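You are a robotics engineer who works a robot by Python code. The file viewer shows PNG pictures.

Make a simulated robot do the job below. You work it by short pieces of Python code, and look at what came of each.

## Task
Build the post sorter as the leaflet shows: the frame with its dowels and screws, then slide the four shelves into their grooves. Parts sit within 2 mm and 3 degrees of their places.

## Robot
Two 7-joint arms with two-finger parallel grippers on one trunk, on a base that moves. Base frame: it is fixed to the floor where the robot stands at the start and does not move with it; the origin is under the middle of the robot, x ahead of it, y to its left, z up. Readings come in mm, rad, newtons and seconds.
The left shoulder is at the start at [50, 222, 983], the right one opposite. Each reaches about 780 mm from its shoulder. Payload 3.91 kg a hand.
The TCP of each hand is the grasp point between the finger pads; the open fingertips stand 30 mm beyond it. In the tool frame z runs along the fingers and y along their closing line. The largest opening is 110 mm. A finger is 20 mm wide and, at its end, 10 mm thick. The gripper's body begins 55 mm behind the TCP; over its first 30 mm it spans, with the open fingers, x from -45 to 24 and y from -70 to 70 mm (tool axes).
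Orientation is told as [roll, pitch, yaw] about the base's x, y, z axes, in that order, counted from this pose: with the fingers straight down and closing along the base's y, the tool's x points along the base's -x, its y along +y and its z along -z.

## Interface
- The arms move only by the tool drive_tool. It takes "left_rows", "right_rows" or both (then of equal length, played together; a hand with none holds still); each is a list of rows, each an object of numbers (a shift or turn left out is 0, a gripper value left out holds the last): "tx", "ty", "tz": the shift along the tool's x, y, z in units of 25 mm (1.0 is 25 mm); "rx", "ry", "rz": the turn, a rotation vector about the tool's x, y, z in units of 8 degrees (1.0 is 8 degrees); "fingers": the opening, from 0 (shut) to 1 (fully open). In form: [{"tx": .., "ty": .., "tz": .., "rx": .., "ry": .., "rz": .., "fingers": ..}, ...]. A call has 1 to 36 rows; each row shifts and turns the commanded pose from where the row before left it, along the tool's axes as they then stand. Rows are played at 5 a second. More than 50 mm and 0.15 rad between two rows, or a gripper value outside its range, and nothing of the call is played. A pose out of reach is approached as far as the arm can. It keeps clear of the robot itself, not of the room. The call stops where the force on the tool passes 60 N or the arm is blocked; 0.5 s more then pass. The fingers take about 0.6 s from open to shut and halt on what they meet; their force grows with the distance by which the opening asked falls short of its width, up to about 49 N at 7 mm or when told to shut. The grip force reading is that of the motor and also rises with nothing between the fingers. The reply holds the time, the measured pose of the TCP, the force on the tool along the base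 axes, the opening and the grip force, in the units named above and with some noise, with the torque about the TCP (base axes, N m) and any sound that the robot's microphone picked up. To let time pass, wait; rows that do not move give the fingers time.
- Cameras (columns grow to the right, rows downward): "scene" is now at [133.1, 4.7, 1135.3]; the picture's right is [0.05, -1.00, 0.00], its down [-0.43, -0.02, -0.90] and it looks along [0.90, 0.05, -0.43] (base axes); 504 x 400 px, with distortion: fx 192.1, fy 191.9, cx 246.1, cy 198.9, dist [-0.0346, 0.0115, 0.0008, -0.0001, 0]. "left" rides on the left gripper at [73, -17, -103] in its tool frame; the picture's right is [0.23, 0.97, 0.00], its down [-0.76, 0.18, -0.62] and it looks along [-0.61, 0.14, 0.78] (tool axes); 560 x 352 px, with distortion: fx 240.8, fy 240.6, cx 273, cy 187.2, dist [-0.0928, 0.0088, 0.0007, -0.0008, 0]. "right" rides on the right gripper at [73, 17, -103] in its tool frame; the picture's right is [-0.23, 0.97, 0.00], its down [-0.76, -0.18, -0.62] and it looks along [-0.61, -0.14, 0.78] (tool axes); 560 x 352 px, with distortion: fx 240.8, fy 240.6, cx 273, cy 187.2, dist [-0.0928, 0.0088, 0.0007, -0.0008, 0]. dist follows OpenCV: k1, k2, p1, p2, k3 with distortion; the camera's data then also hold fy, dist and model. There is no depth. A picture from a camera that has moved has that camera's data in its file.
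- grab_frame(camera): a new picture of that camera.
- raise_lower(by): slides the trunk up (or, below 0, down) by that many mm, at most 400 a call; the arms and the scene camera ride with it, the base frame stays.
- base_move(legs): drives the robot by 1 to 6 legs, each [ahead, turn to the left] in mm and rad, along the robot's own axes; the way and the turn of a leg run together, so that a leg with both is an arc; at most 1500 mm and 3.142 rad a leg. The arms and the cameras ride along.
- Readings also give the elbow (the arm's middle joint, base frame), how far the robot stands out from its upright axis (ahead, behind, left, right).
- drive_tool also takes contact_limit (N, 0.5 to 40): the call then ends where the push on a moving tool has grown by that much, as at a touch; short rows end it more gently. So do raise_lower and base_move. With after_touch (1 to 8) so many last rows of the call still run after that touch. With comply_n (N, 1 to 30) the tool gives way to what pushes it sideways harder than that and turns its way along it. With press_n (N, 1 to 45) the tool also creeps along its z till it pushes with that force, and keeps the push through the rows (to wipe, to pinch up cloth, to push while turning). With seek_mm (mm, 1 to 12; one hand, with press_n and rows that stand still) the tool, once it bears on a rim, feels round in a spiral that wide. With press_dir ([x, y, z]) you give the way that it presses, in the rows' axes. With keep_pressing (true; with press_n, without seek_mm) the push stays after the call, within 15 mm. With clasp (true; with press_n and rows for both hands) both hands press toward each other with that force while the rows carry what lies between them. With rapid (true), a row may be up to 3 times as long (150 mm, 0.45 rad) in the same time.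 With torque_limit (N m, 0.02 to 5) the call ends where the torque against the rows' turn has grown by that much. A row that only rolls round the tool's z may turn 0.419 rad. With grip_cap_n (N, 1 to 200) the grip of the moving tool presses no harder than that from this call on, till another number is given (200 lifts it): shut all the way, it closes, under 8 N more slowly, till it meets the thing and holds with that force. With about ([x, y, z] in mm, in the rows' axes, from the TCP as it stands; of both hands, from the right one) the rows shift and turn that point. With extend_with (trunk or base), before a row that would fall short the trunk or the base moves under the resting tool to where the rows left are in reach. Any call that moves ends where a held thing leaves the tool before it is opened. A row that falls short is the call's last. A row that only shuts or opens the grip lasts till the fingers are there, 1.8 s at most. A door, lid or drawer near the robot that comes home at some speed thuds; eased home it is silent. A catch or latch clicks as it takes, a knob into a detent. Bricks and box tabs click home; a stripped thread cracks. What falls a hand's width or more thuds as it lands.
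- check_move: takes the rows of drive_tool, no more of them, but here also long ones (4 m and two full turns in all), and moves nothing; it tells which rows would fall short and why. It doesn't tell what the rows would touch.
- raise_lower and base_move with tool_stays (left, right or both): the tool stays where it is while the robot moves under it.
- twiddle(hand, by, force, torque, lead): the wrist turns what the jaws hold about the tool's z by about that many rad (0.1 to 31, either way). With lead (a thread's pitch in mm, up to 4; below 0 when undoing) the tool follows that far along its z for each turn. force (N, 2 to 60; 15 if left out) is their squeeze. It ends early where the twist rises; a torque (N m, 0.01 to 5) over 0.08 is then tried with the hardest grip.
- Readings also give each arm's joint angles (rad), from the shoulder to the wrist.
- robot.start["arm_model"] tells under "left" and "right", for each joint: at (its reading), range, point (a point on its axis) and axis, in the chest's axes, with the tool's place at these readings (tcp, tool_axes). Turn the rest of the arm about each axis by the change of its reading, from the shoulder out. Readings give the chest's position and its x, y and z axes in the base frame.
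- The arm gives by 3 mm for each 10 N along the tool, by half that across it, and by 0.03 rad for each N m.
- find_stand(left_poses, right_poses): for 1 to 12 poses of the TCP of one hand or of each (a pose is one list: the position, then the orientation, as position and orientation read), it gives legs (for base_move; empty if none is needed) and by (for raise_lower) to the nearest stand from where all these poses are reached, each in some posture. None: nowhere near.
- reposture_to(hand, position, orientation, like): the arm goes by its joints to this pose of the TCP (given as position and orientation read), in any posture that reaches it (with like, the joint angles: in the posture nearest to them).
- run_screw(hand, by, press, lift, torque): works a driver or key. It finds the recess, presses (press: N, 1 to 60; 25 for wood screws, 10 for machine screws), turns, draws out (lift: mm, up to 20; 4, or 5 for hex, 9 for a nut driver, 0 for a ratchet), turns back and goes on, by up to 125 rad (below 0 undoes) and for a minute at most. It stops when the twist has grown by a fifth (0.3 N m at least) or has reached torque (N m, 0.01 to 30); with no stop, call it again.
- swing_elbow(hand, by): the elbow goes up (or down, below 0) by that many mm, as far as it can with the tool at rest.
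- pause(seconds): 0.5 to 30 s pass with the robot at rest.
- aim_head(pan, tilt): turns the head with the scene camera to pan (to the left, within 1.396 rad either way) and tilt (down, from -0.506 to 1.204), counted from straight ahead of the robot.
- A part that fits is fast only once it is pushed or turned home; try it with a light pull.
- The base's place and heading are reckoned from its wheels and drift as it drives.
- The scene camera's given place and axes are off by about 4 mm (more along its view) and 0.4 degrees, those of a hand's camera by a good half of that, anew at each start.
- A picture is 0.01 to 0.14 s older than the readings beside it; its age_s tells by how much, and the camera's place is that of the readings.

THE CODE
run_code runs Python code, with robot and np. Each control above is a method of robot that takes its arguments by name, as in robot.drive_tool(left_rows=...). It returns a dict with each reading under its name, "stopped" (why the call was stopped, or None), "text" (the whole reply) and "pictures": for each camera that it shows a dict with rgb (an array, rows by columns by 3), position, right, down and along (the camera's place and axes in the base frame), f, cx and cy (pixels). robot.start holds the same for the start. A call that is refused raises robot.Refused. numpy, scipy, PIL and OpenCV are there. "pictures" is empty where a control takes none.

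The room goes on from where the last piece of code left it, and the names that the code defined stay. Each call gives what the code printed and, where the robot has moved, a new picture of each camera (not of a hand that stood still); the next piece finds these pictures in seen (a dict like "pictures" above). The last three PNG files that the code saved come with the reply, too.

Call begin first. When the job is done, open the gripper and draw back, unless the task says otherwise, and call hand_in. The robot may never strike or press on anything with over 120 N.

Request:
begin()

```text
The code runs in /workdir/runs/start0.
t: 0.0
left_position: [270.0, 210.5, 1058.1]
left_orientation: [-0.001, -0.003, 0.0]
left_ft_force: [0.3, -0.6, 0.1]
left_torque: [-0.02, 0.02, -0.04]
left_grip_width: 110.0
left_grip_force: 0.0
left_joint angles: [-0.138, 2.32, 0.887, 2.025, -0.606, 1.703, -2.21]
left_elbow: [90.9, 431.6, 1194.5]
right_position: [335.2, -66.8, 1049.8]
right_orientation: [0.001, -0.001, -0.001]
right_ft_force: [0.1, 0.0, -0.9]
right_torque: [-0.01, -0.03, 0.01]
right_grip_width: 110.0
right_grip_force: 0.1
right_joint angles: [2.009, 0.403, -1.197, 1.712, -1.044, 2.011, -1.634]
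right_elbow: [302.0, -321.9, 1107.0]
trunk travel left (down, up): [-225.0, 257.0]
robot x, y, heading: [1.9, -1.4, -0.004]
stands out: [382.0, 293.0, 502.0, 388.0]
chest position: [-0.2, -1.1, 982.9]
chest axes: [[1.0, 0.0, 0.0], [0.0, 1.0, 0.0], [0.0, 0.0, 1.0]]
head pan, tilt: [0.051, 0.44]
at 0 s; pictures: scene, right, left
```

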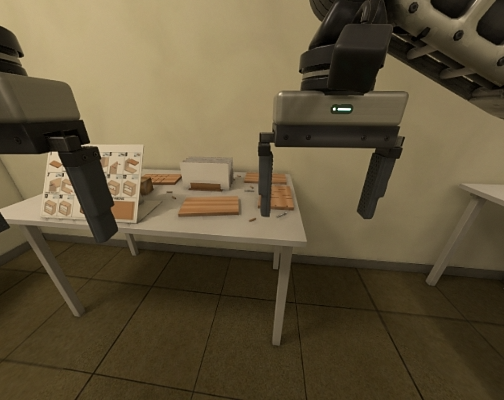

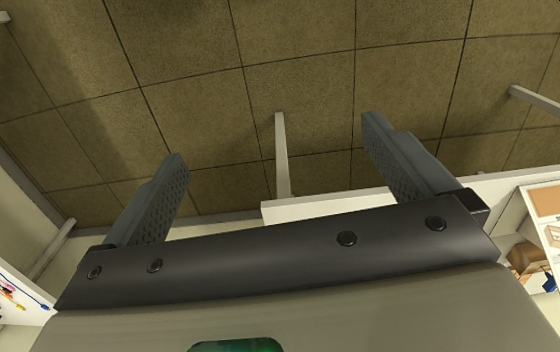

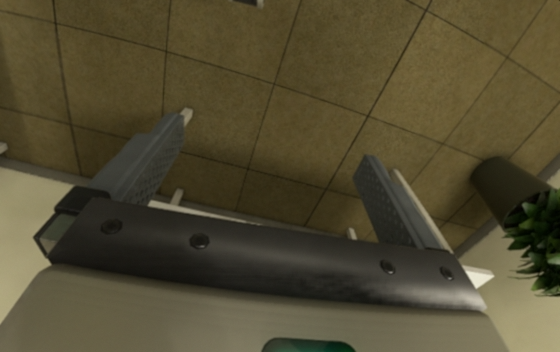

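```python
import cv2, json, time
from PIL import Image
s=robot.start
for k,v in s.items():
    if k not in('pictures','text'): print(k,':',v)
for c,p in s['pictures'].items(): print(c,{k:(v if k!='rgb' else v.shape) for k,v in p.items()})
im=s['pictures']['scene']['rgb']
Image.fromarray(im[120:260,0:330]).resize((1320,560),Image.BICUBIC).save('a.png')
```

```text
stopped : None
t : 0.0
left_position : [270.0, 210.5, 1058.1]
left_orientation : [-0.001, -0.003, 0.0]
left_ft_force : [0.3, -0.6, 0.1]
left_torque : [-0.02, 0.02, -0.04]
left_grip_width : 110.0
left_grip_force : 0.0
left_joint angles : [-0.138, 2.32, 0.887, 2.025, -0.606, 1.703, -2.21]
left_elbow : [90.9, 431.6, 1194.5]
right_position : [335.2, -66.8, 1049.8]
right_orientation : [0.001, -0.001, -0.001]
right_ft_force : [0.1, 0.0, -0.9]
right_torque : [-0.01, -0.03, 0.01]
right_grip_width : 110.0
right_grip_force : 0.1
right_joint angles : [2.009, 0.403, -1.197, 1.712, -1.044, 2.011, -1.634]
right_elbow : [302.0, -321.9, 1107.0]
trunk travel left (down, up) : [-225.0, 257.0]
robot x, y, heading : [1.9, -1.4, -0.004]
stands out : [382.0, 293.0, 502.0, 388.0]
chest position : [-0.2, -1.1, 982.9]
chest axes : [[1.0, 0.0, 0.0], [0.0, 1.0, 0.0], [0.0, 0.0, 1.0]]
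head pan, tilt : [0.051, 0.44]
arm_model : {'left': {'at': [-0.13718, 2.31867, 0.8875, 2.02511, -0.60563, 1.70362, -2.20959], 'range': [[-1.15192, 2.96706], [-0.40143, 2.56563], [-2.56563, 2.56563], [0.03491, 2.51327], [-2.86234, 2.86234], [-2.00713, 2.00713], [-3.00197, 3.00197]], 'point': [[50.0, 157.8, 0.0], [50.0, 222.2, 0.0], [58.3, 287.7, 60.1], [91.8, 429.9, 210.0], [154.1, 365.1, 238.6], [269.8, 209.3, 264.6], [269.8, 209.2, 209.6]], 'axis': [[0.0, -1.0, 0.0], [0.9906, 0.0, -0.1368], [-0.0931, -0.7331, -0.6737], [0.7048, 0.4294, -0.5646], [-0.5911, 0.7956, -0.1327], [0.8028, 0.5963, -0.0006], [0.0003, 0.0006, 1.0]], 'slides': [False, False, False, False, False, False, False], 'tcp': [269.8, 209.2, 74.6], 'tool_axes': [[-1.0, -0.0001, 0.0003], [-0.0001, 1.0, -0.0006], [-0.0003, -0.0006, -1.0]]}, 'right': {'at': [2.00852, 0.40387, -1.1973, 1.71234, -1.04441, 2.00992, -1.63293], 'range': [[-1.15192, 2.96706], [-0.40143, 2.56563], [-2.56563, 2.56563], [0.03491, 2.51327], [-2.86234, 2.86234], [-2.00713, 2.00713], [-3.00197, 3.00197]], 'point': [[50.0, -157.8, 0.0], [50.0, -222.2, 0.0], [124.4, -257.3, 34.8], [301.4, -322.0, 125.7], [323.7, -244.2, 174.0], [334.9, -67.3, 257.4], [334.9, -67.3, 202.4]], 'axis': [[0.0, -1.0, 0.0], [0.4239, 0.0, -0.9057], [0.8329, -0.3929, 0.3898], [-0.5245, -0.3356, 0.7825], [0.0574, 0.903, 0.4258], [-0.998, 0.0633, 0.0003], [-0.0002, 0.0006, -1.0]], 'slides': [False, False, False, False, False, False, False], 'tcp': [334.9, -67.2, 67.4], 'tool_axes': [[-1.0, 0.0012, 0.0002], [0.0012, 1.0, 0.0006], [-0.0002, 0.0006, -1.0]]}}
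scene {'position': array([ 133.1,    4.7, 1135.3]), 'right': array([ 0.0499, -0.9988,  0.    ]), 'down': array([-0.4252, -0.0212, -0.9049]), 'along': array([ 0.9037,  0.0451, -0.4257]), 'f': 192.1, 'cx': 246.1, 'cy': 198.9, 'fy': 191.9, 'dist': array([-0.0346,  0.0115,  0.0008, -0.0001,  0.    ]), 'model': 'radial', 'age_s': 0.018, 'rgb': (400, 504, 3)}
right {'position': array([ 262.6,  -51. , 1153.8]), 'right': array([ 2.271e-01,  9.739e-01, -5.000e-04]), 'down': array([ 0.7618, -0.1774,  0.6229]), 'along': array([ 0.6067, -0.1417, -0.7823]), 'f': 240.8, 'cx': 273.0, 'cy': 187.2, 'fy': 240.6, 'dist': array([-0.0928,  0.0088,  0.0007, -0.0008,  0.    ]), 'model': 'radial', 'age_s': 0.022, 'rgb': (352, 560, 3)}
left {'position': array([ 195. ,  192.7, 1160.2]), 'right': array([-2.276e-01,  9.737e-01,  4.000e-04]), 'down': array([0.7619, 0.1778, 0.6228]), 'along': array([ 0.6064,  0.1421, -0.7824]), 'f': 240.8, 'cx': 273.0, 'cy': 187.2, 'fy': 240.6, 'dist': array([-0.0928,  0.0088,  0.0007, -0.0008,  0.    ]), 'model': 'radial', 'age_s': 0.044, 'rgb': (352, 560, 3)}
at 0 s; pictures: a.png
```

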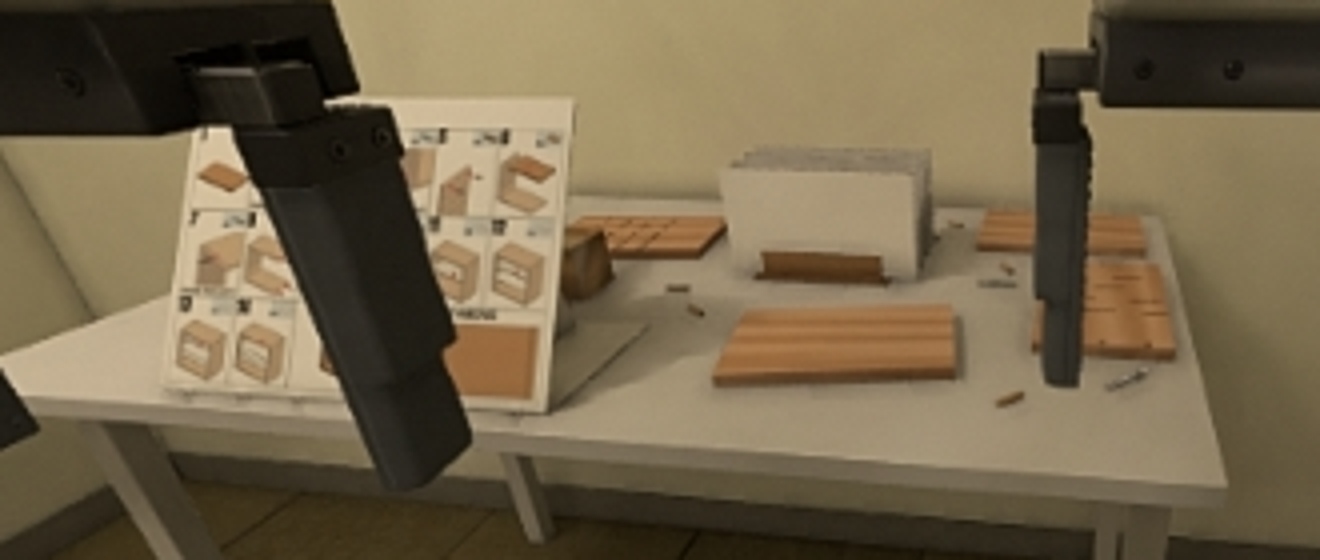

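```python
lib = r'''
import numpy as np, cv2, time, pickle
from PIL import Image, ImageDraw
from scipy.spatial.transform import Rotation as Rot
np.set_printoptions(precision=3, suppress=True, linewidth=160)
R0=np.diag([-1.,1,-1])
def rpy2R(o): return Rot.from_euler('xyz',o).as_matrix()@R0
def R2rpy(R): return Rot.from_matrix(R@R0).as_euler('xyz')
def A(*a): return np.array(a if len(a)>1 else a[0],float)
def unit(v): v=np.array(v,float); return v/np.linalg.norm(v)
def Kof(p): return np.array([[p['f'],0,p['cx']],[0,p.get('fy',p['f']),p['cy']],[0,0,1.]])
def Rcam(p):
    M=np.stack([p['right'],p['down'],p['along']],1)
    u,_,vt=np.linalg.svd(M); return u@vt
def ray(p,uv):
    uv=np.array(uv,float).reshape(-1,1,2)
    n=cv2.undistortPointsIter(uv,Kof(p),np.array(p['dist'],float),None,None,(3,50,1e-9)).reshape(-1,2)
    d=np.c_[n,np.ones(len(n))]@Rcam(p).T
    return d/np.linalg.norm(d,axis=1,keepdims=True)
def onplane(p,uv,z=0,n=(0,0,1)):
    d=ray(p,uv); n=np.array(n,float); c=np.array(p['position'],float)
    t=(z-c@n)/(d@n); r=c+d*t[:,None]
    return r[0] if np.ndim(uv)==1 else r
def proj(p,P):
    P=np.array(P,float); one=P.ndim==1
    Q=(P.reshape(-1,3)-p['position'])@Rcam(p)
    x=Q[:,0]/Q[:,2]; y=Q[:,1]/Q[:,2]; k1,k2,p1,p2,k3=p['dist']; r2=x*x+y*y
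    f=1+k1*r2+k2*r2*r2+k3*r2**3
    xd=x*f+2*p1*x*y+p2*(r2+2*x*x); yd=y*f+p1*(r2+2*y*y)+2*p2*x*y
    uv=np.c_[p['f']*xd+p['cx'],p.get('fy',p['f'])*yd+p['cy']]
    uv[Q[:,2]<=0]=-1e4
    return uv[0] if one else uv
def tri(obs):
    M=np.zeros((3,3)); b=np.zeros(3)
    for p,uv in obs:
        d=ray(p,uv)[0]; N=np.eye(3)-np.outer(d,d); M+=N; b+=N@p['position']
    X=np.linalg.solve(M,b)
    return X,[np.round(proj(p,X)-uv,1).tolist() for p,uv in obs]
def zoom(p,box=None,k=3,name='a.png',grid=20,pts=None,flip=False,gain=1.0,lines=None):
    im=p['rgb'] if isinstance(p,dict) else p
    if box is None: box=(0,0,im.shape[1],im.shape[0])
    x0,y0,x1,y1=[int(v) for v in box]; x0=max(x0,0);y0=max(y0,0);x1=min(x1,im.shape[1]);y1=min(y1,im.shape[0])
    c=np.clip(im[y0:y1,x0:x1].astype(float)*gain,0,255).astype(np.uint8)
    I=Image.fromarray(c).resize(((x1-x0)*k,(y1-y0)*k),Image.BICUBIC)
    W,H=I.size
    if flip: I=I.rotate(180)
    def T(u,v):
        a=(u-x0+.5)*k-.5; b=(v-y0+.5)*k-.5
        return (W-1-a,H-1-b) if flip else (a,b)
    D=ImageDraw.Draw(I)
    if grid:
        for u in range((x0//grid+1)*grid,x1,grid):
            a,_=T(u,0); D.line([(a,0),(a,7)],fill=(255,255,0)); D.text((a-8,8),str(u),fill=(255,255,0))
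        for v in range((y0//grid+1)*grid,y1,grid):
            _,b=T(0,v); D.line([(0,b),(7,b)],fill=(255,255,0)); D.text((9,b-5),str(v),fill=(255,255,0))
    if pts is not None:
        for u,v in np.array(pts).reshape(-1,2):
            a,b=T(u,v); D.line([(a-5,b),(a+5,b)],fill=(0,255,0)); D.line([(a,b-5),(a,b+5)],fill=(0,255,0))
    if lines is not None:
        for L in lines: D.line([T(u,v) for u,v in L],fill=(0,255,255))
    if name: I.save(name)
    return I
'''
open('lib1.py','w').write(lib); exec(lib)
sc=s['pictures']['scene']
print(onplane(sc,(276,345)),onplane(sc,(80,316)),onplane(sc,(431,284)),onplane(sc,(330,266)),onplane(sc,(170,250)))
for z in (700,750,780): print(z,onplane(sc,[(306,241),(0,209),(290,174)],z))
ims=[]
for pan in (1.2,-1.2):
    r=robot.aim_head(pan=pan,tilt=0.5); print(r['text']); 
    p=robot.grab_frame(camera='scene')
    ims.append(p['pictures']['scene']['rgb'])
print(p.keys(), p['text'])
Image.fromarray(np.hstack(ims)).save('a.png')
r=robot.aim_head(pan=0.2,tilt=0.5)
```

```text
[ 721.202 -125.759    0.   ] [ 814.359 1055.024    0.   ] [ 1165.2   -1285.072     0.   ] [1315.459 -609.124    0.   ] [1441.311  748.602    0.   ]
700 [[ 708.16  -185.021  700.   ]
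 [ 883.511 1252.178  700.   ]
 [1504.946 -251.092  700.   ]]
750 [[ 642.106 -163.229  750.   ]
 [ 797.317 1108.888  750.   ]
 [1347.371 -221.711  750.   ]]
780 [[ 602.474 -150.154  780.   ]
 [ 745.6   1022.915  780.   ]
 [1252.826 -204.082  780.   ]]
t: 1.8
left_position: [270.0, 210.5, 1058.0]
left_orientation: [-0.001, -0.003, 0.0]
left_ft_force: [0.1, 0.7, -0.5]
left_torque: [0.0, 0.0, -0.04]
left_grip_width: 110.0
left_grip_force: 0.1
left_joint angles: [-0.138, 2.32, 0.887, 2.025, -0.606, 1.703, -2.21]
left_elbow: [90.9, 431.6, 1194.5]
right_position: [335.2, -66.8, 1049.8]
right_orientation: [0.001, -0.001, -0.001]
right_ft_force: [-0.3, -0.4, 0.1]
right_torque: [-0.03, -0.01, 0.01]
right_grip_width: 110.0
right_grip_force: 0.0
right_joint angles: [2.009, 0.403, -1.197, 1.712, -1.044, 2.011, -1.634]
right_elbow: [302.0, -321.9, 1107.0]
trunk travel left (down, up): [-225.0, 257.0]
robot x, y, heading: [1.9, -1.4, -0.004]
stands out: [382.0, 293.0, 502.0, 388.0]
chest position: [-0.2, -1.1, 982.9]
chest axes: [[1.0, 0.0, 0.0], [0.0, 1.0, 0.0], [0.0, 0.0, 1.0]]
head pan, tilt: [1.201, 0.499]
t: 4.4
left_position: [270.0, 210.5, 1058.0]
left_orientation: [-0.001, -0.003, 0.0]
left_ft_force: [0.5, 0.2, 0.3]
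left_torque: [0.02, 0.0, -0.01]
left_grip_width: 110.0
left_grip_force: 0.1
left_joint angles: [-0.138, 2.32, 0.887, 2.025, -0.606, 1.703, -2.21]
left_elbow: [90.9, 431.6, 1194.5]
right_position: [335.2, -66.8, 1049.8]
right_orientation: [0.001, -0.001, -0.001]
right_ft_force: [0.3, -0.3, 0.4]
right_torque: [0.01, -0.04, 0.01]
right_grip_width: 110.0
right_grip_force: 0.1
right_joint angles: [2.009, 0.403, -1.197, 1.712, -1.044, 2.011, -1.634]
right_elbow: [302.0, -321.9, 1107.0]
trunk travel left (down, up): [-225.0, 257.0]
robot x, y, heading: [1.9, -1.4, -0.004]
stands out: [382.0, 293.0, 502.0, 388.0]
chest position: [-0.2, -1.1, 982.9]
chest axes: [[1.0, 0.0, 0.0], [0.0, 1.0, 0.0], [0.0, 0.0, 1.0]]
head pan, tilt: [-1.203, 0.501]
dict_keys(['stopped', 'text', 'taken', 'pictures']) taken
at 6 s; pictures: scene, a.png
```

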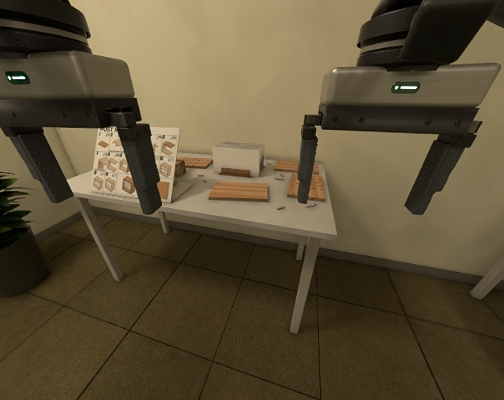

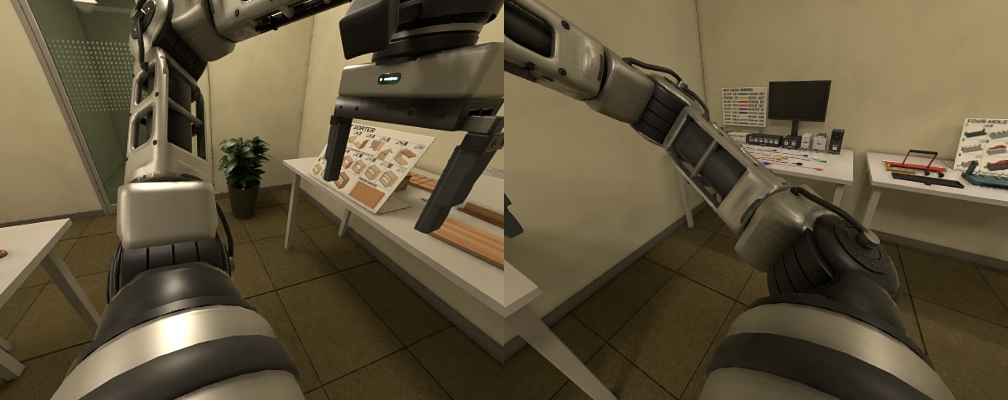

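```python
lib2 = r'''
S={}
LOG=[]
def upd(r):
    for k,v in r.items():
        if k not in ('pictures','text'): S[k]=v
    S['text']=r.get('text'); S['stopped']=r.get('stopped')
    return r
def pose(h): return A(S[h+'_position']), rpy2R(S[h+'_orientation'])
def brief(h=None):
    for q in ([h] if h else ['left','right']):
        print(q[0].upper(),'p',S[q+'_position'],'o',S[q+'_orientation'],'F',S[q+'_ft_force'],'T',S[q+'_torque'],'w',S[q+'_grip_width'],'g',S[q+'_grip_force'],('STOP: '+str(S['stopped'])) if S['stopped'] else '')
def extra():
    std=('t:','left_','right_','trunk travel','robot x','stands out','chest','head pan')
    L=[l for l in (S['text'] or '').split('\n') if l.strip() and not l.startswith(std)]
    if L: print('  >>',' | '.join(L))
def interp(p0,Ra,p1,Rb,step=40,astep=0.13,n=None):
    rv=Rot.from_matrix(Ra.T@Rb).as_rotvec()
    if n is None: n=max(1,int(np.ceil(np.linalg.norm(p1-p0)/step-1e-9)),int(np.ceil(np.linalg.norm(rv)/astep-1e-9)))
    return [(p0+(p1-p0)*i/n, Ra@Rot.from_rotvec(rv*i/n).as_matrix()) for i in range(1,n+1)]
def torows(p0,Ra,poses):
    rows=[]
    for p,R in poses:
        t=Ra.T@(p-p0)/25; r=np.degrees(Rot.from_matrix(Ra.T@R).as_rotvec())/8
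        rows.append(dict(tx=float(t[0]),ty=float(t[1]),tz=float(t[2]),rx=float(r[0]),ry=float(r[1]),rz=float(r[2])))
        p0,Ra=p,R
    return rows
def drive(h,rows,**kw):
    r=upd(robot.drive_tool(**{h+'_rows':rows},**kw)); return r
def move(h,p=None,R=None,step=40,astep=0.13,fingers=None,quiet=False,hold=0,**kw):
    p0,Ra=pose(h)
    p=p0 if p is None else A(p); R=Ra if R is None else R
    rows=torows(p0,Ra,interp(p0,Ra,p,R,step,astep))+[{} for _ in range(hold)]
    if fingers is not None: rows[0]['fingers']=float(np.clip(fingers/110,0,1))
    for i in range(0,len(rows),36):
        r=drive(h,rows[i:i+36],**kw)
        if r['stopped']: break
    if not quiet or r['stopped']: brief(h); extra()
    return r
def check(h,p,R,step=40,astep=0.13):
    p0,Ra=pose(h); P=interp(p0,Ra,A(p),R,step,astep)
    if len(P)>36: P=interp(p0,Ra,A(p),R,n=36)
    r=robot.check_move(**{h+'_rows':torows(p0,Ra,P)}); return r['text']
def grip(h,w,n=1,**kw):
    r=drive(h,[{'fingers':float(np.clip(w/110,0,1))}]+[{} for _ in range(n)],**kw); brief(h); extra(); return r
def pause(t=0.5): return upd(robot.pause(seconds=t))
PICS={}
def snap(c,key=None):
    p=robot.grab_frame(camera=c)['pictures'][c]
    p['S']=dict(S)
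    if key: PICS[key]=p
    return p
CAM={'left':(A(73,-17,-103),np.stack([A(.2276,.9737,0),A(-.7619,.1778,-.6228),A(-.6064,.1421,.7824)],1)),
     'right':(A(73,17,-103),np.stack([A(-.2276,.9737,0),A(-.7619,-.1778,-.6228),A(-.6064,-.1421,.7824)],1))}
def campose(h,cpos,target,up):
    # tool pose such that the camera is at cpos, looks at target, picture-down toward 'up'
    z=unit(A(target)-A(cpos)); y=A(up); y=unit(y-z*(y@z)); x=np.cross(y,z)
    Rc=np.stack([x,y,z],1); t,M=CAM[h]
    u,_,vt=np.linalg.svd(M); R=Rc@(u@vt).T
    return A(cpos)-R@t, R
def Rz(a): return Rot.from_rotvec([0,0,a]).as_matrix()
def Rx(a): return Rot.from_rotvec([a,0,0]).as_matrix()
def Ry(a): return Rot.from_rotvec([0,a,0]).as_matrix()
def Rv(v): return Rot.from_rotvec(v).as_matrix()
def Rzy(z,y):
    z=unit(z); y=A(y); y=unit(y-z*(y@z)); return np.stack([np.cross(y,z),y,z],1)
def Rzx(z,x):
    z=unit(z); x=A(x); x=unit(x-z*(x@z)); return np.stack([x,np.cross(z,x),z],1)
'''
open('lib2.py','w').write(lib2); exec(lib2)
pause()
sc2=seen['scene']
print(onplane(sc2,(294,333)),onplane(sc2,(120,280)),onplane(sc2,(167,232)),onplane(sc2,(299,260)))
for z in (720,740): print(z,onplane(sc2,[(336,234),(66,181),(322,162),(97,194),(170,203)],z))
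r=upd(robot.aim_head(pan=1.39,tilt=0.7)); p=snap('scene'); zoom(p,k=2)
print(onplane(p,[(100,300)],0))
```

```text
[ 721.215 -125.771    0.   ] [ 821.146 1057.605    0.   ] [1371.722 1027.352    0.   ] [1264.872 -169.434    0.   ]
720 [[ 683.686 -175.884  720.   ]
 [ 867.757 1181.448  720.   ]
 [1490.253 -239.873  720.   ]
 [ 770.089  871.346  720.   ]
 [ 762.097  481.065  720.   ]]
740 [[ 656.661 -166.398  740.   ]
 [ 831.743 1124.659  740.   ]
 [1423.844 -227.262  740.   ]
 [ 738.845  829.698  740.   ]
 [ 731.243  458.474  740.   ]]
[[-669.602  665.4      0.   ]]
at 9 s; pictures: scene, a.png
```

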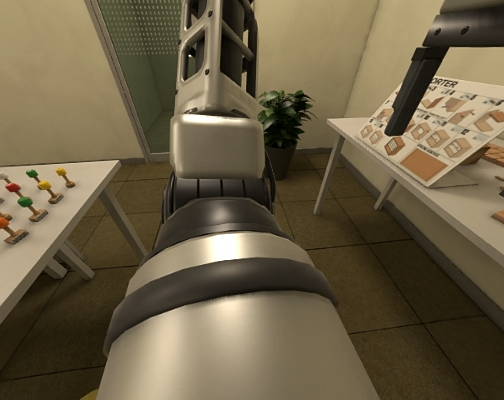

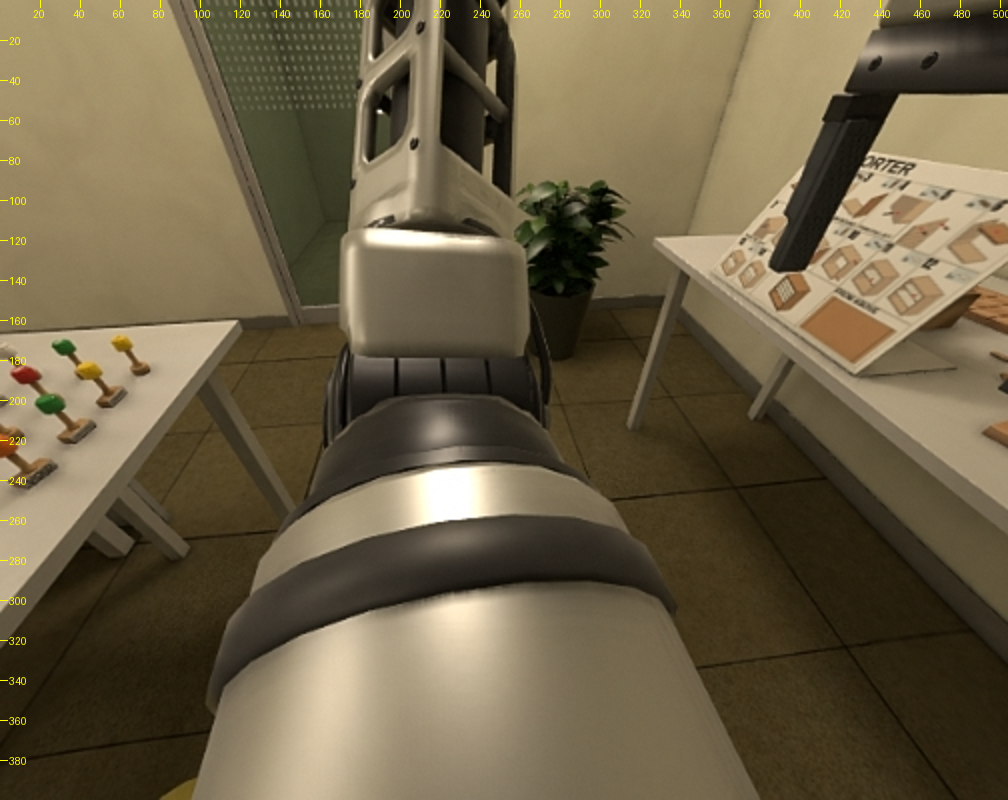

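```python
print(onplane(p,[(120,161),(0,305),(60,232)],730)); print(onplane(p,[(92,392),(90,277)],0))
r=upd(robot.aim_head(pan=0.9,tilt=1.2)); p1=snap('scene')
r=upd(robot.aim_head(pan=0,tilt=1.2)); p2=snap('scene')
Image.fromarray(np.hstack([p1['rgb'],p2['rgb']])).save('a.png')
r=upd(robot.aim_head(pan=0.3,tilt=0.5))
```

```text
[[-328.129  861.28   730.   ]
 [-375.977  308.502  730.   ]
 [-364.749  486.137  730.   ]]
[[-557.865  276.81     0.   ]
 [-783.898  822.774    0.   ]]
at 13 s; pictures: scene, a.png
```

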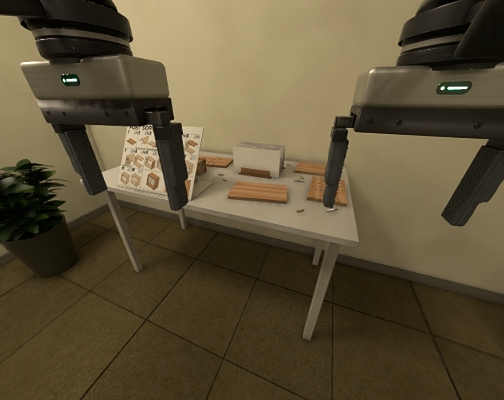

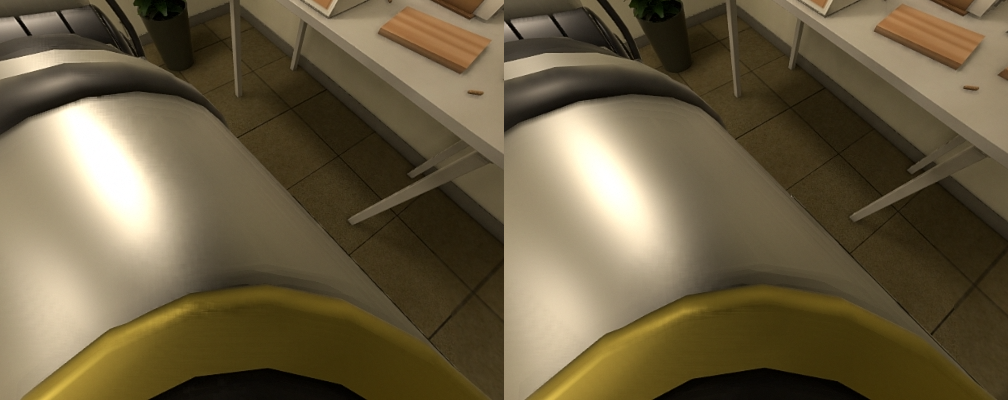

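```python
print(p1['S']['head pan, tilt'],p2['S']['head pan, tilt'],p2['S']['stopped'])
r=upd(robot.base_move(legs=[[170,0],[0,1.489],[560,0],[0,-1.571]])); print(r['text'])
r=upd(robot.aim_head(pan=0.0,tilt=0.45))
```

```text
[0.902, 1.199] [0.873, 1.199] None
t: 24.6
left_position: [492.2, 766.1, 1057.5]
left_orientation: [0.0, 0.001, -0.029]
left_ft_force: [-0.6, -0.2, 0.6]
left_torque: [0.01, -0.01, 0.02]
left_grip_width: 110.0
left_grip_force: 0.0
left_joint angles: [-0.136, 2.318, 0.888, 2.026, -0.604, 1.703, -2.21]
left_elbow: [322.8, 988.8, 1193.8]
right_position: [549.4, 487.2, 1050.6]
right_orientation: [-0.002, 0.0, -0.031]
right_ft_force: [-0.6, -0.8, -0.1]
right_torque: [0.0, 0.02, 0.0]
right_grip_width: 110.0
right_grip_force: 0.2
right_joint angles: [2.009, 0.403, -1.196, 1.712, -1.044, 2.011, -1.632]
right_elbow: [510.0, 234.1, 1108.3]
trunk travel left (down, up): [-225.0, 257.0]
robot x, y, heading: [217.7, 566.2, -0.026]
stands out: [382.0, 293.0, 502.0, 387.0]
chest position: [217.3, 564.1, 982.9]
chest axes: [[0.9995, -0.0303, 0.0], [0.0303, 0.9995, -0.0001], [0.0, 0.0001, 1.0]]
head pan, tilt: [0.3, 0.499]
at 26 s; pictures: scene, right, left
```

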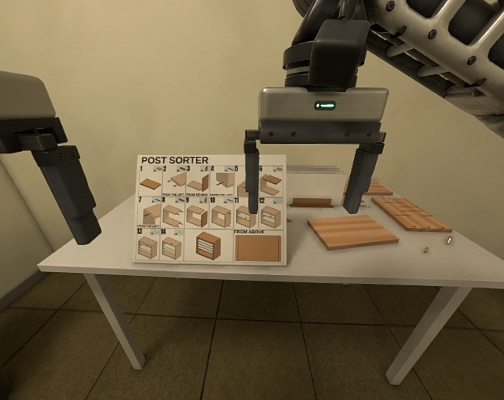

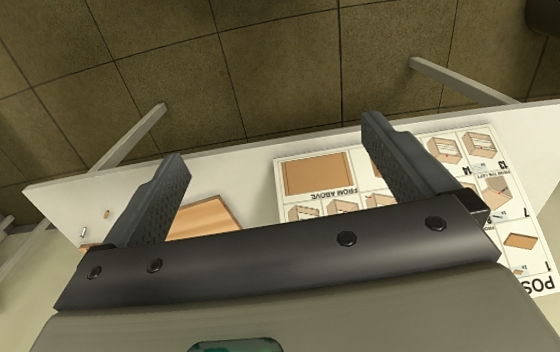

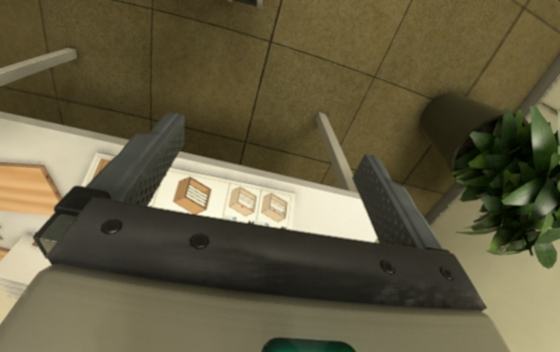

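```python
sc=seen['scene']; rc=seen['right']
zoom(sc,(120,140,300,280),k=6)
print(tri([(sc,(287,266)),(rc,(274,159))]), tri([(sc,(132,262)),(rc,(492,124))]))
print(tri([(sc,(286,155)),(s['pictures']['scene'],(143.5,145))]))
print(tri([(sc,(287,266)),(s['pictures']['scene'],(137,223))]))
print(tri([(sc,(132,262)),(s['pictures']['scene'],(41,217))]))
print(onplane(sc,[(39,264),(460,280),(139,368),(391,383)],730),onplane(sc,[(139,368),(391,383)],0))
```

```text
(array([701.286, 448.228, 778.893]), [[-0.1, -0.0], [-0.2, -0.0]]) (array([724.488, 840.023, 780.621]), [[-0.3, -0.3], [-0.6, -0.2]])
(array([ 863.242,  436.62 , 1014.541]), [[-0.1, 0.9], [-0.0, -0.6]])
(array([720.48 , 441.911, 753.633]), [[-0.3, 1.6], [0.5, -1.0]])
(array([747.026, 860.654, 751.718]), [[-0.9, 1.9], [1.0, -1.1]])
[[ 775.048 1146.055  730.   ]
 [ 682.375  -11.31   730.   ]
 [ 521.314  740.287  730.   ]
 [ 488.058  318.816  730.   ]] [[ 830.198 1065.008    0.   ]
 [ 736.91  -117.279    0.   ]]
at 26 s; pictures: a.png
```

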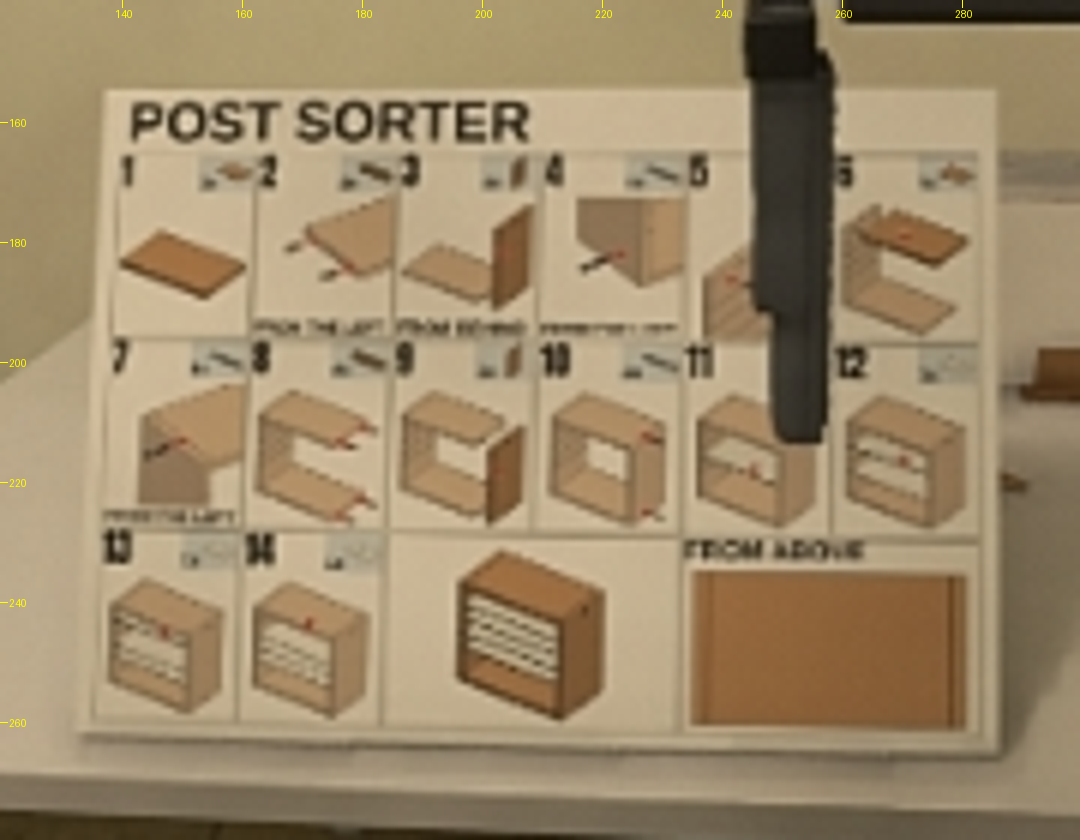

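```python
lib3=r'''
def lookpose(h,target,vdir,dist,up=(0,0,1),uv=(273,95)):
    # pose so that target is seen at pixel uv from distance dist along vdir; picture-down toward up
    z=unit(vdir); y=A(up); y=unit(y-z*(y@z)); x=np.cross(y,z); Rv_=np.stack([x,y,z],1)
    d=unit([(uv[0]-273)/240.8,(uv[1]-187.2)/240.6,1]); yy=unit(A(0,1,0)-d*d[1]); Rd=np.stack([np.cross(yy,d),yy,d],1)
    Rc=Rv_@Rd.T; t,M=CAM[h]; u,_,vt=np.linalg.svd(M); R=Rc@(u@vt).T
    return A(target)-z*dist-R@t, R
def rectify(p,O,ex,ey,xr,yr,res=0.3,interp=cv2.INTER_CUBIC):
    # picture of plane O+x*ex+y*ey ; columns along ex, rows along ey
    xs=np.arange(xr[0],xr[1],res); ys=np.arange(yr[0],yr[1],res)
    X,Y=np.meshgrid(xs,ys); P=A(O)+X[...,None]*A(ex)+Y[...,None]*A(ey)
    uv=proj(p,P.reshape(-1,3)).reshape(X.shape+(2,)).astype(np.float32)
    Q=(P-p['position'])@Rcam(p); bad=(Q[...,0]**2+Q[...,1]**2)>4*Q[...,2]**2
    uv[bad]=-100
    return cv2.remap(p['rgb'],uv[...,0],uv[...,1],interp)
def avgsnap(c,n=4,key=None):
    ps=[snap(c) for _ in range(n)]; p=dict(ps[0])
    p['rgb']=np.clip(np.mean([q['rgb'].astype(float) for q in ps],0)+.5,0,255).astype(np.uint8)
    for k in('position','right','down','along'): p[k]=np.mean([q[k] for q in ps],0)
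    if key: PICS[key]=p
    return p
'''
open('lib3.py','w').write(lib3); exec(lib3)
BR=A(701.3,448.2,779); BL=A(724.5,840,780); ex=unit(BR-BL)
d=ray(sc,(286,155))[0]; t=((BR-sc['position'])@ex)/(d@ex); print(sc['position']+d*t)
d=ray(sc,(137,155))[0]; t=((BL-sc['position'])@ex)/(d@ex); TL=sc['position']+d*t; print(TL)
ey=unit(BL-TL); nL=np.cross(ex,ey); print(ey,nL,np.linalg.norm(TL-BL))
def LP(a,b): return TL+ex*a+ey*b
pp,RR=lookpose('right',LP(290,130),nL,270)
print(pp,R2rpy(RR)); print(check('right',pp,RR))
```

```text
[ 855.401  438.463 1018.755]
[ 858.84   831.428 1021.839]
[-0.485  0.031 -0.874] [ 0.872 -0.05  -0.486] 276.77994453291876
[ 668.08   552.434 1015.368] [-0.211 -0.732  0.253]
every row is in reach
at 26 s; pictures: scene
```

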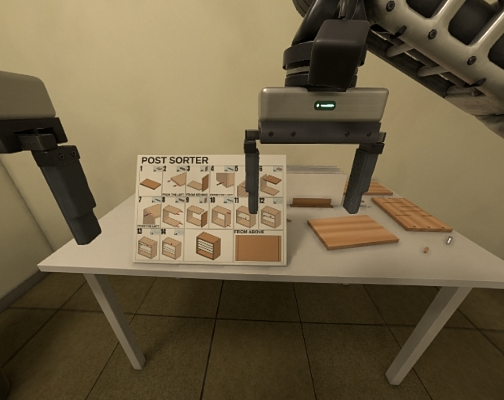

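```python
move('right',pp,RR)
p=avgsnap('right',3,'L0')
Image.fromarray(rectify(p,TL,ex,ey,(-10,410),(-10,290),0.35)).save('a.png')
```

```text
R p [669.5, 552.9, 1018.0] o [-0.21, -0.733, 0.255] F [0.2, 0.5, -0.2] T [0.0, 0.0, -0.02] w 110.0 g 0.1 
  >> right joints allow a turn about the tool's z of: [4.887, -1.222]
at 28 s; pictures: scene, right, a.png
```

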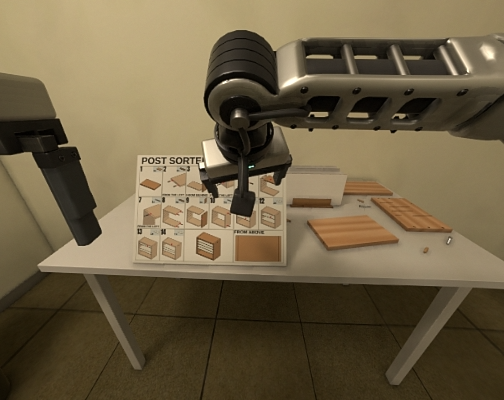

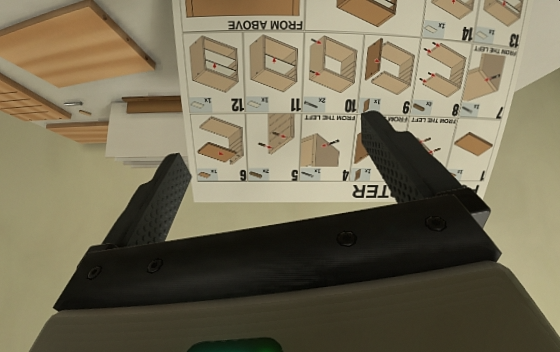

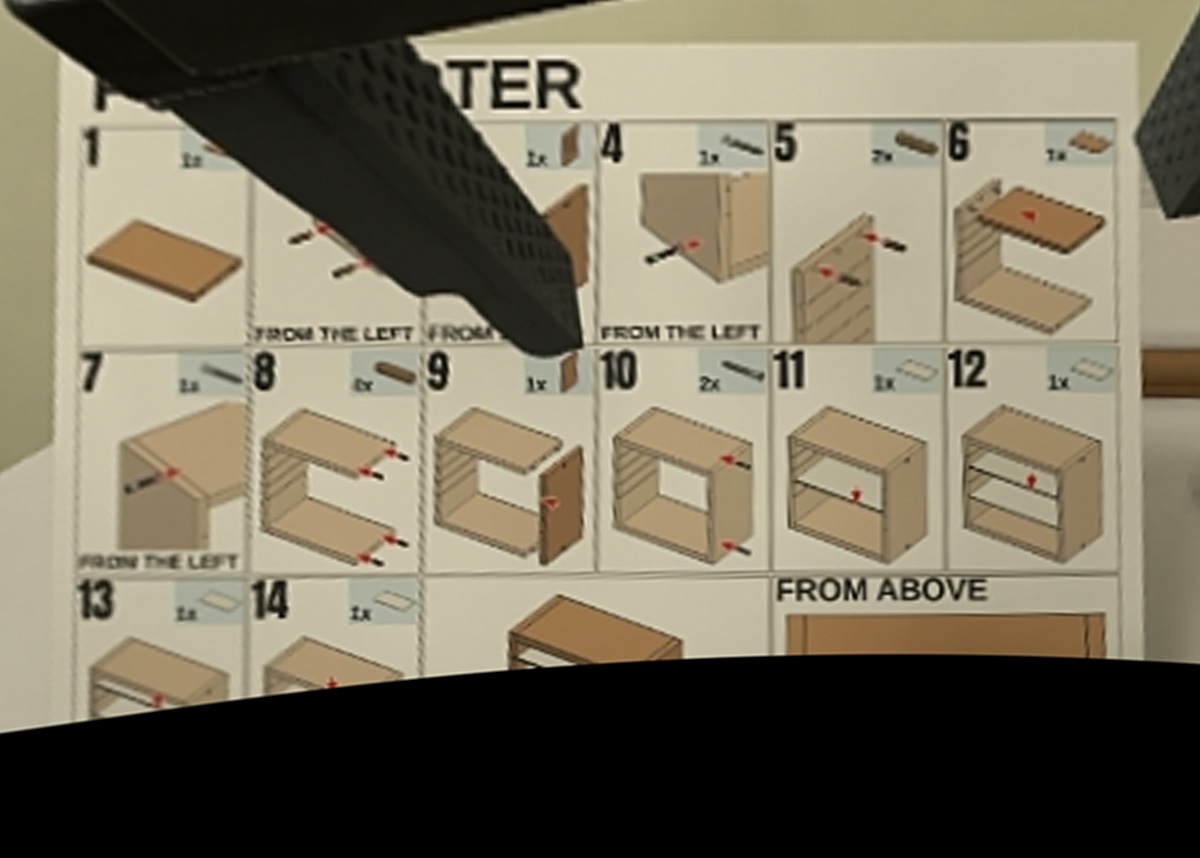

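```python
move('left',A(430,930,1060))
out=[]
for a,b in [(330,65),(205,65),(80,65),(80,145),(205,145),(330,145)]:
    pp,RR=lookpose('right',LP(a,b),nL,185)
    tips=[(pp+RR@A(sx*10,sy*65,30)-TL)@nL for sx in(-1,1) for sy in(-1,1)]
    if max(tips)>-20: print('too close',tips); break
    move('right',pp,RR,quiet=True)
    p=avgsnap('right',4,'L%d_%d'%(a,b))
    out.append(rectify(p,TL,ex,ey,(a-75,a+75),(b-48,b+48),0.2))
print(tips)
Image.fromarray(np.vstack([np.hstack([out[2],out[1]]),np.hstack([out[0],out[3]])])).save('a.png')
Image.fromarray(np.hstack([out[4],out[5]])).save('b.png')
```

```text
L p [430.5, 928.9, 1057.3] o [-0.005, -0.001, -0.033] F [0.2, 0.1, 0.1] T [-0.02, -0.02, -0.02] w 110.0 g 0.1 
  >> left joints allow a turn about the tool's z of: [0.349, -5.934]
[np.float64(-28.175065078458523), np.float64(-37.12635624816686), np.float64(-34.04788103908931), np.float64(-42.99917220879774)]
at 35 s; pictures: scene, right, left, a.png, b.png
```

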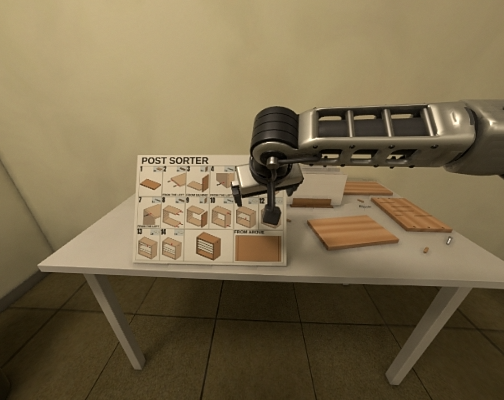

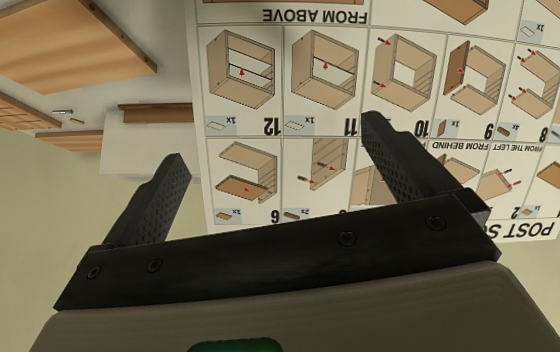

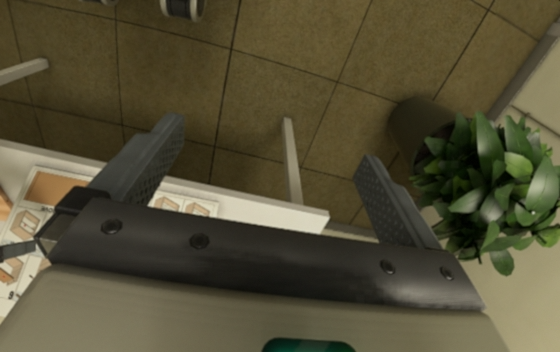

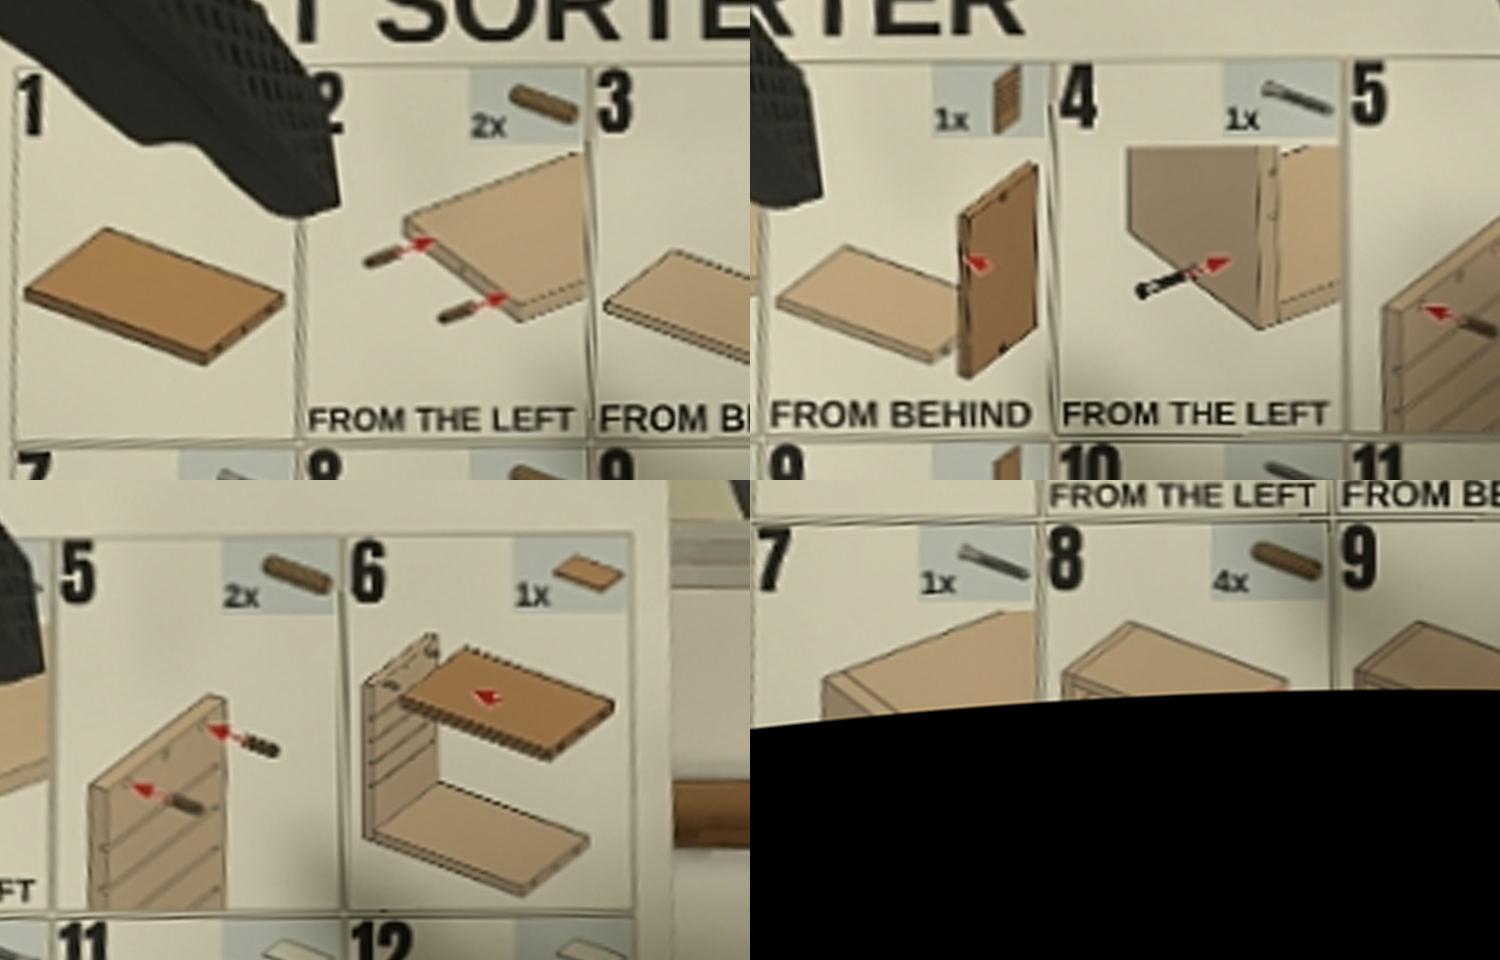

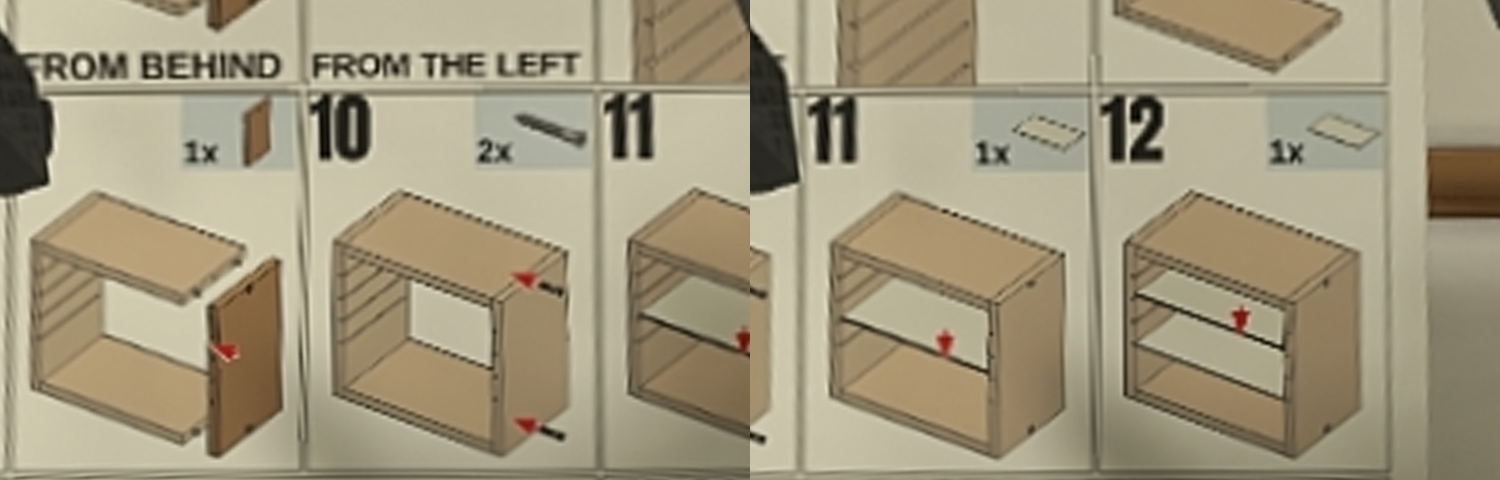

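```python
p=PICS['L80_145']; print(p['S']['text']); print(lookpose('right',LP(80,145),nL,185)[0])
zoom(p,k=2,flip=True,name='b.png')
out=[]
for a,b in [(310,225),(200,225),(80,225),(80,145)]:
    pp,RR=lookpose('right',LP(a,b),nL,190)
    print(pp,check('right',pp,RR))
```

```text
t: 33.0
left_position: [431.2, 928.2, 1057.7]
left_orientation: [-0.003, 0.0, -0.029]
left_ft_force: [0.3, -0.1, -0.3]
left_torque: [0.04, 0.02, 0.01]
left_grip_width: 110.0
left_grip_force: 0.1
left_joint angles: [0.672, 2.089, 0.086, 2.044, -0.761, 2.012, -2.641]
left_elbow: [203.5, 1045.0, 1111.4]
right_position: [776.0, 704.6, 1021.8]
right_orientation: [-0.214, -0.732, 0.254]
right_ft_force: [-0.8, 0.9, -0.2]
right_torque: [-0.01, 0.02, -0.02]
right_grip_width: 110.0
right_grip_force: 0.0
right_joint angles: [2.033, -0.4, -1.62, 0.707, -1.806, 1.426, -2.22]
right_elbow: [501.7, 468.8, 1101.9]
right hand out of reach, approached as far as the arm can: row 1 (row 1: the arm would meet the robot's body; short by 21.0 mm and 0.0 rad)
right joints allow a turn about the tool's z of: [5.236, -0.349]
trunk travel left (down, up): [-225.0, 257.0]
robot x, y, heading: [217.7, 566.2, -0.027]
stands out: [591.0, 293.0, 553.0, 293.0]
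chest position: [216.8, 564.4, 983.6]
chest axes: [[0.9995, -0.0305, 0.0], [0.0305, 0.9995, -0.0004], [0.0, 0.0004, 1.0]]
head pan, tilt: [-0.002, 0.449]
[747.359 758.246 961.457]
[690.573 531.378 893.402] every row is in reach
[697.075 641.186 893.682] every row is in reach
[704.168 760.975 893.988] right hand would fall short: row 7 (row 7: joint 2 at its end (1 is at the shoulder); short by 16.0 mm and 0.0 rad; no clear posture reaches the last pose from here; it does with the tool turned by [0.105, 0.209, 0.087] rad about the base axes; with extend_with the robot looks for a place from which the rows are in reach)
[742.997 758.498 963.889] right hand would fall short: row 7 (row 7: joint 2 at its end (1 is at the shoulder); short by 27.0 mm and 0.0 rad; no clear posture reaches the last pose from here; it does with the tool turned by [0.192, 0.052, 0.175] rad about the base axes; with extend_with the robot looks for a place from which the rows are in reach)
at 35 s; pictures: scene, b.png
```

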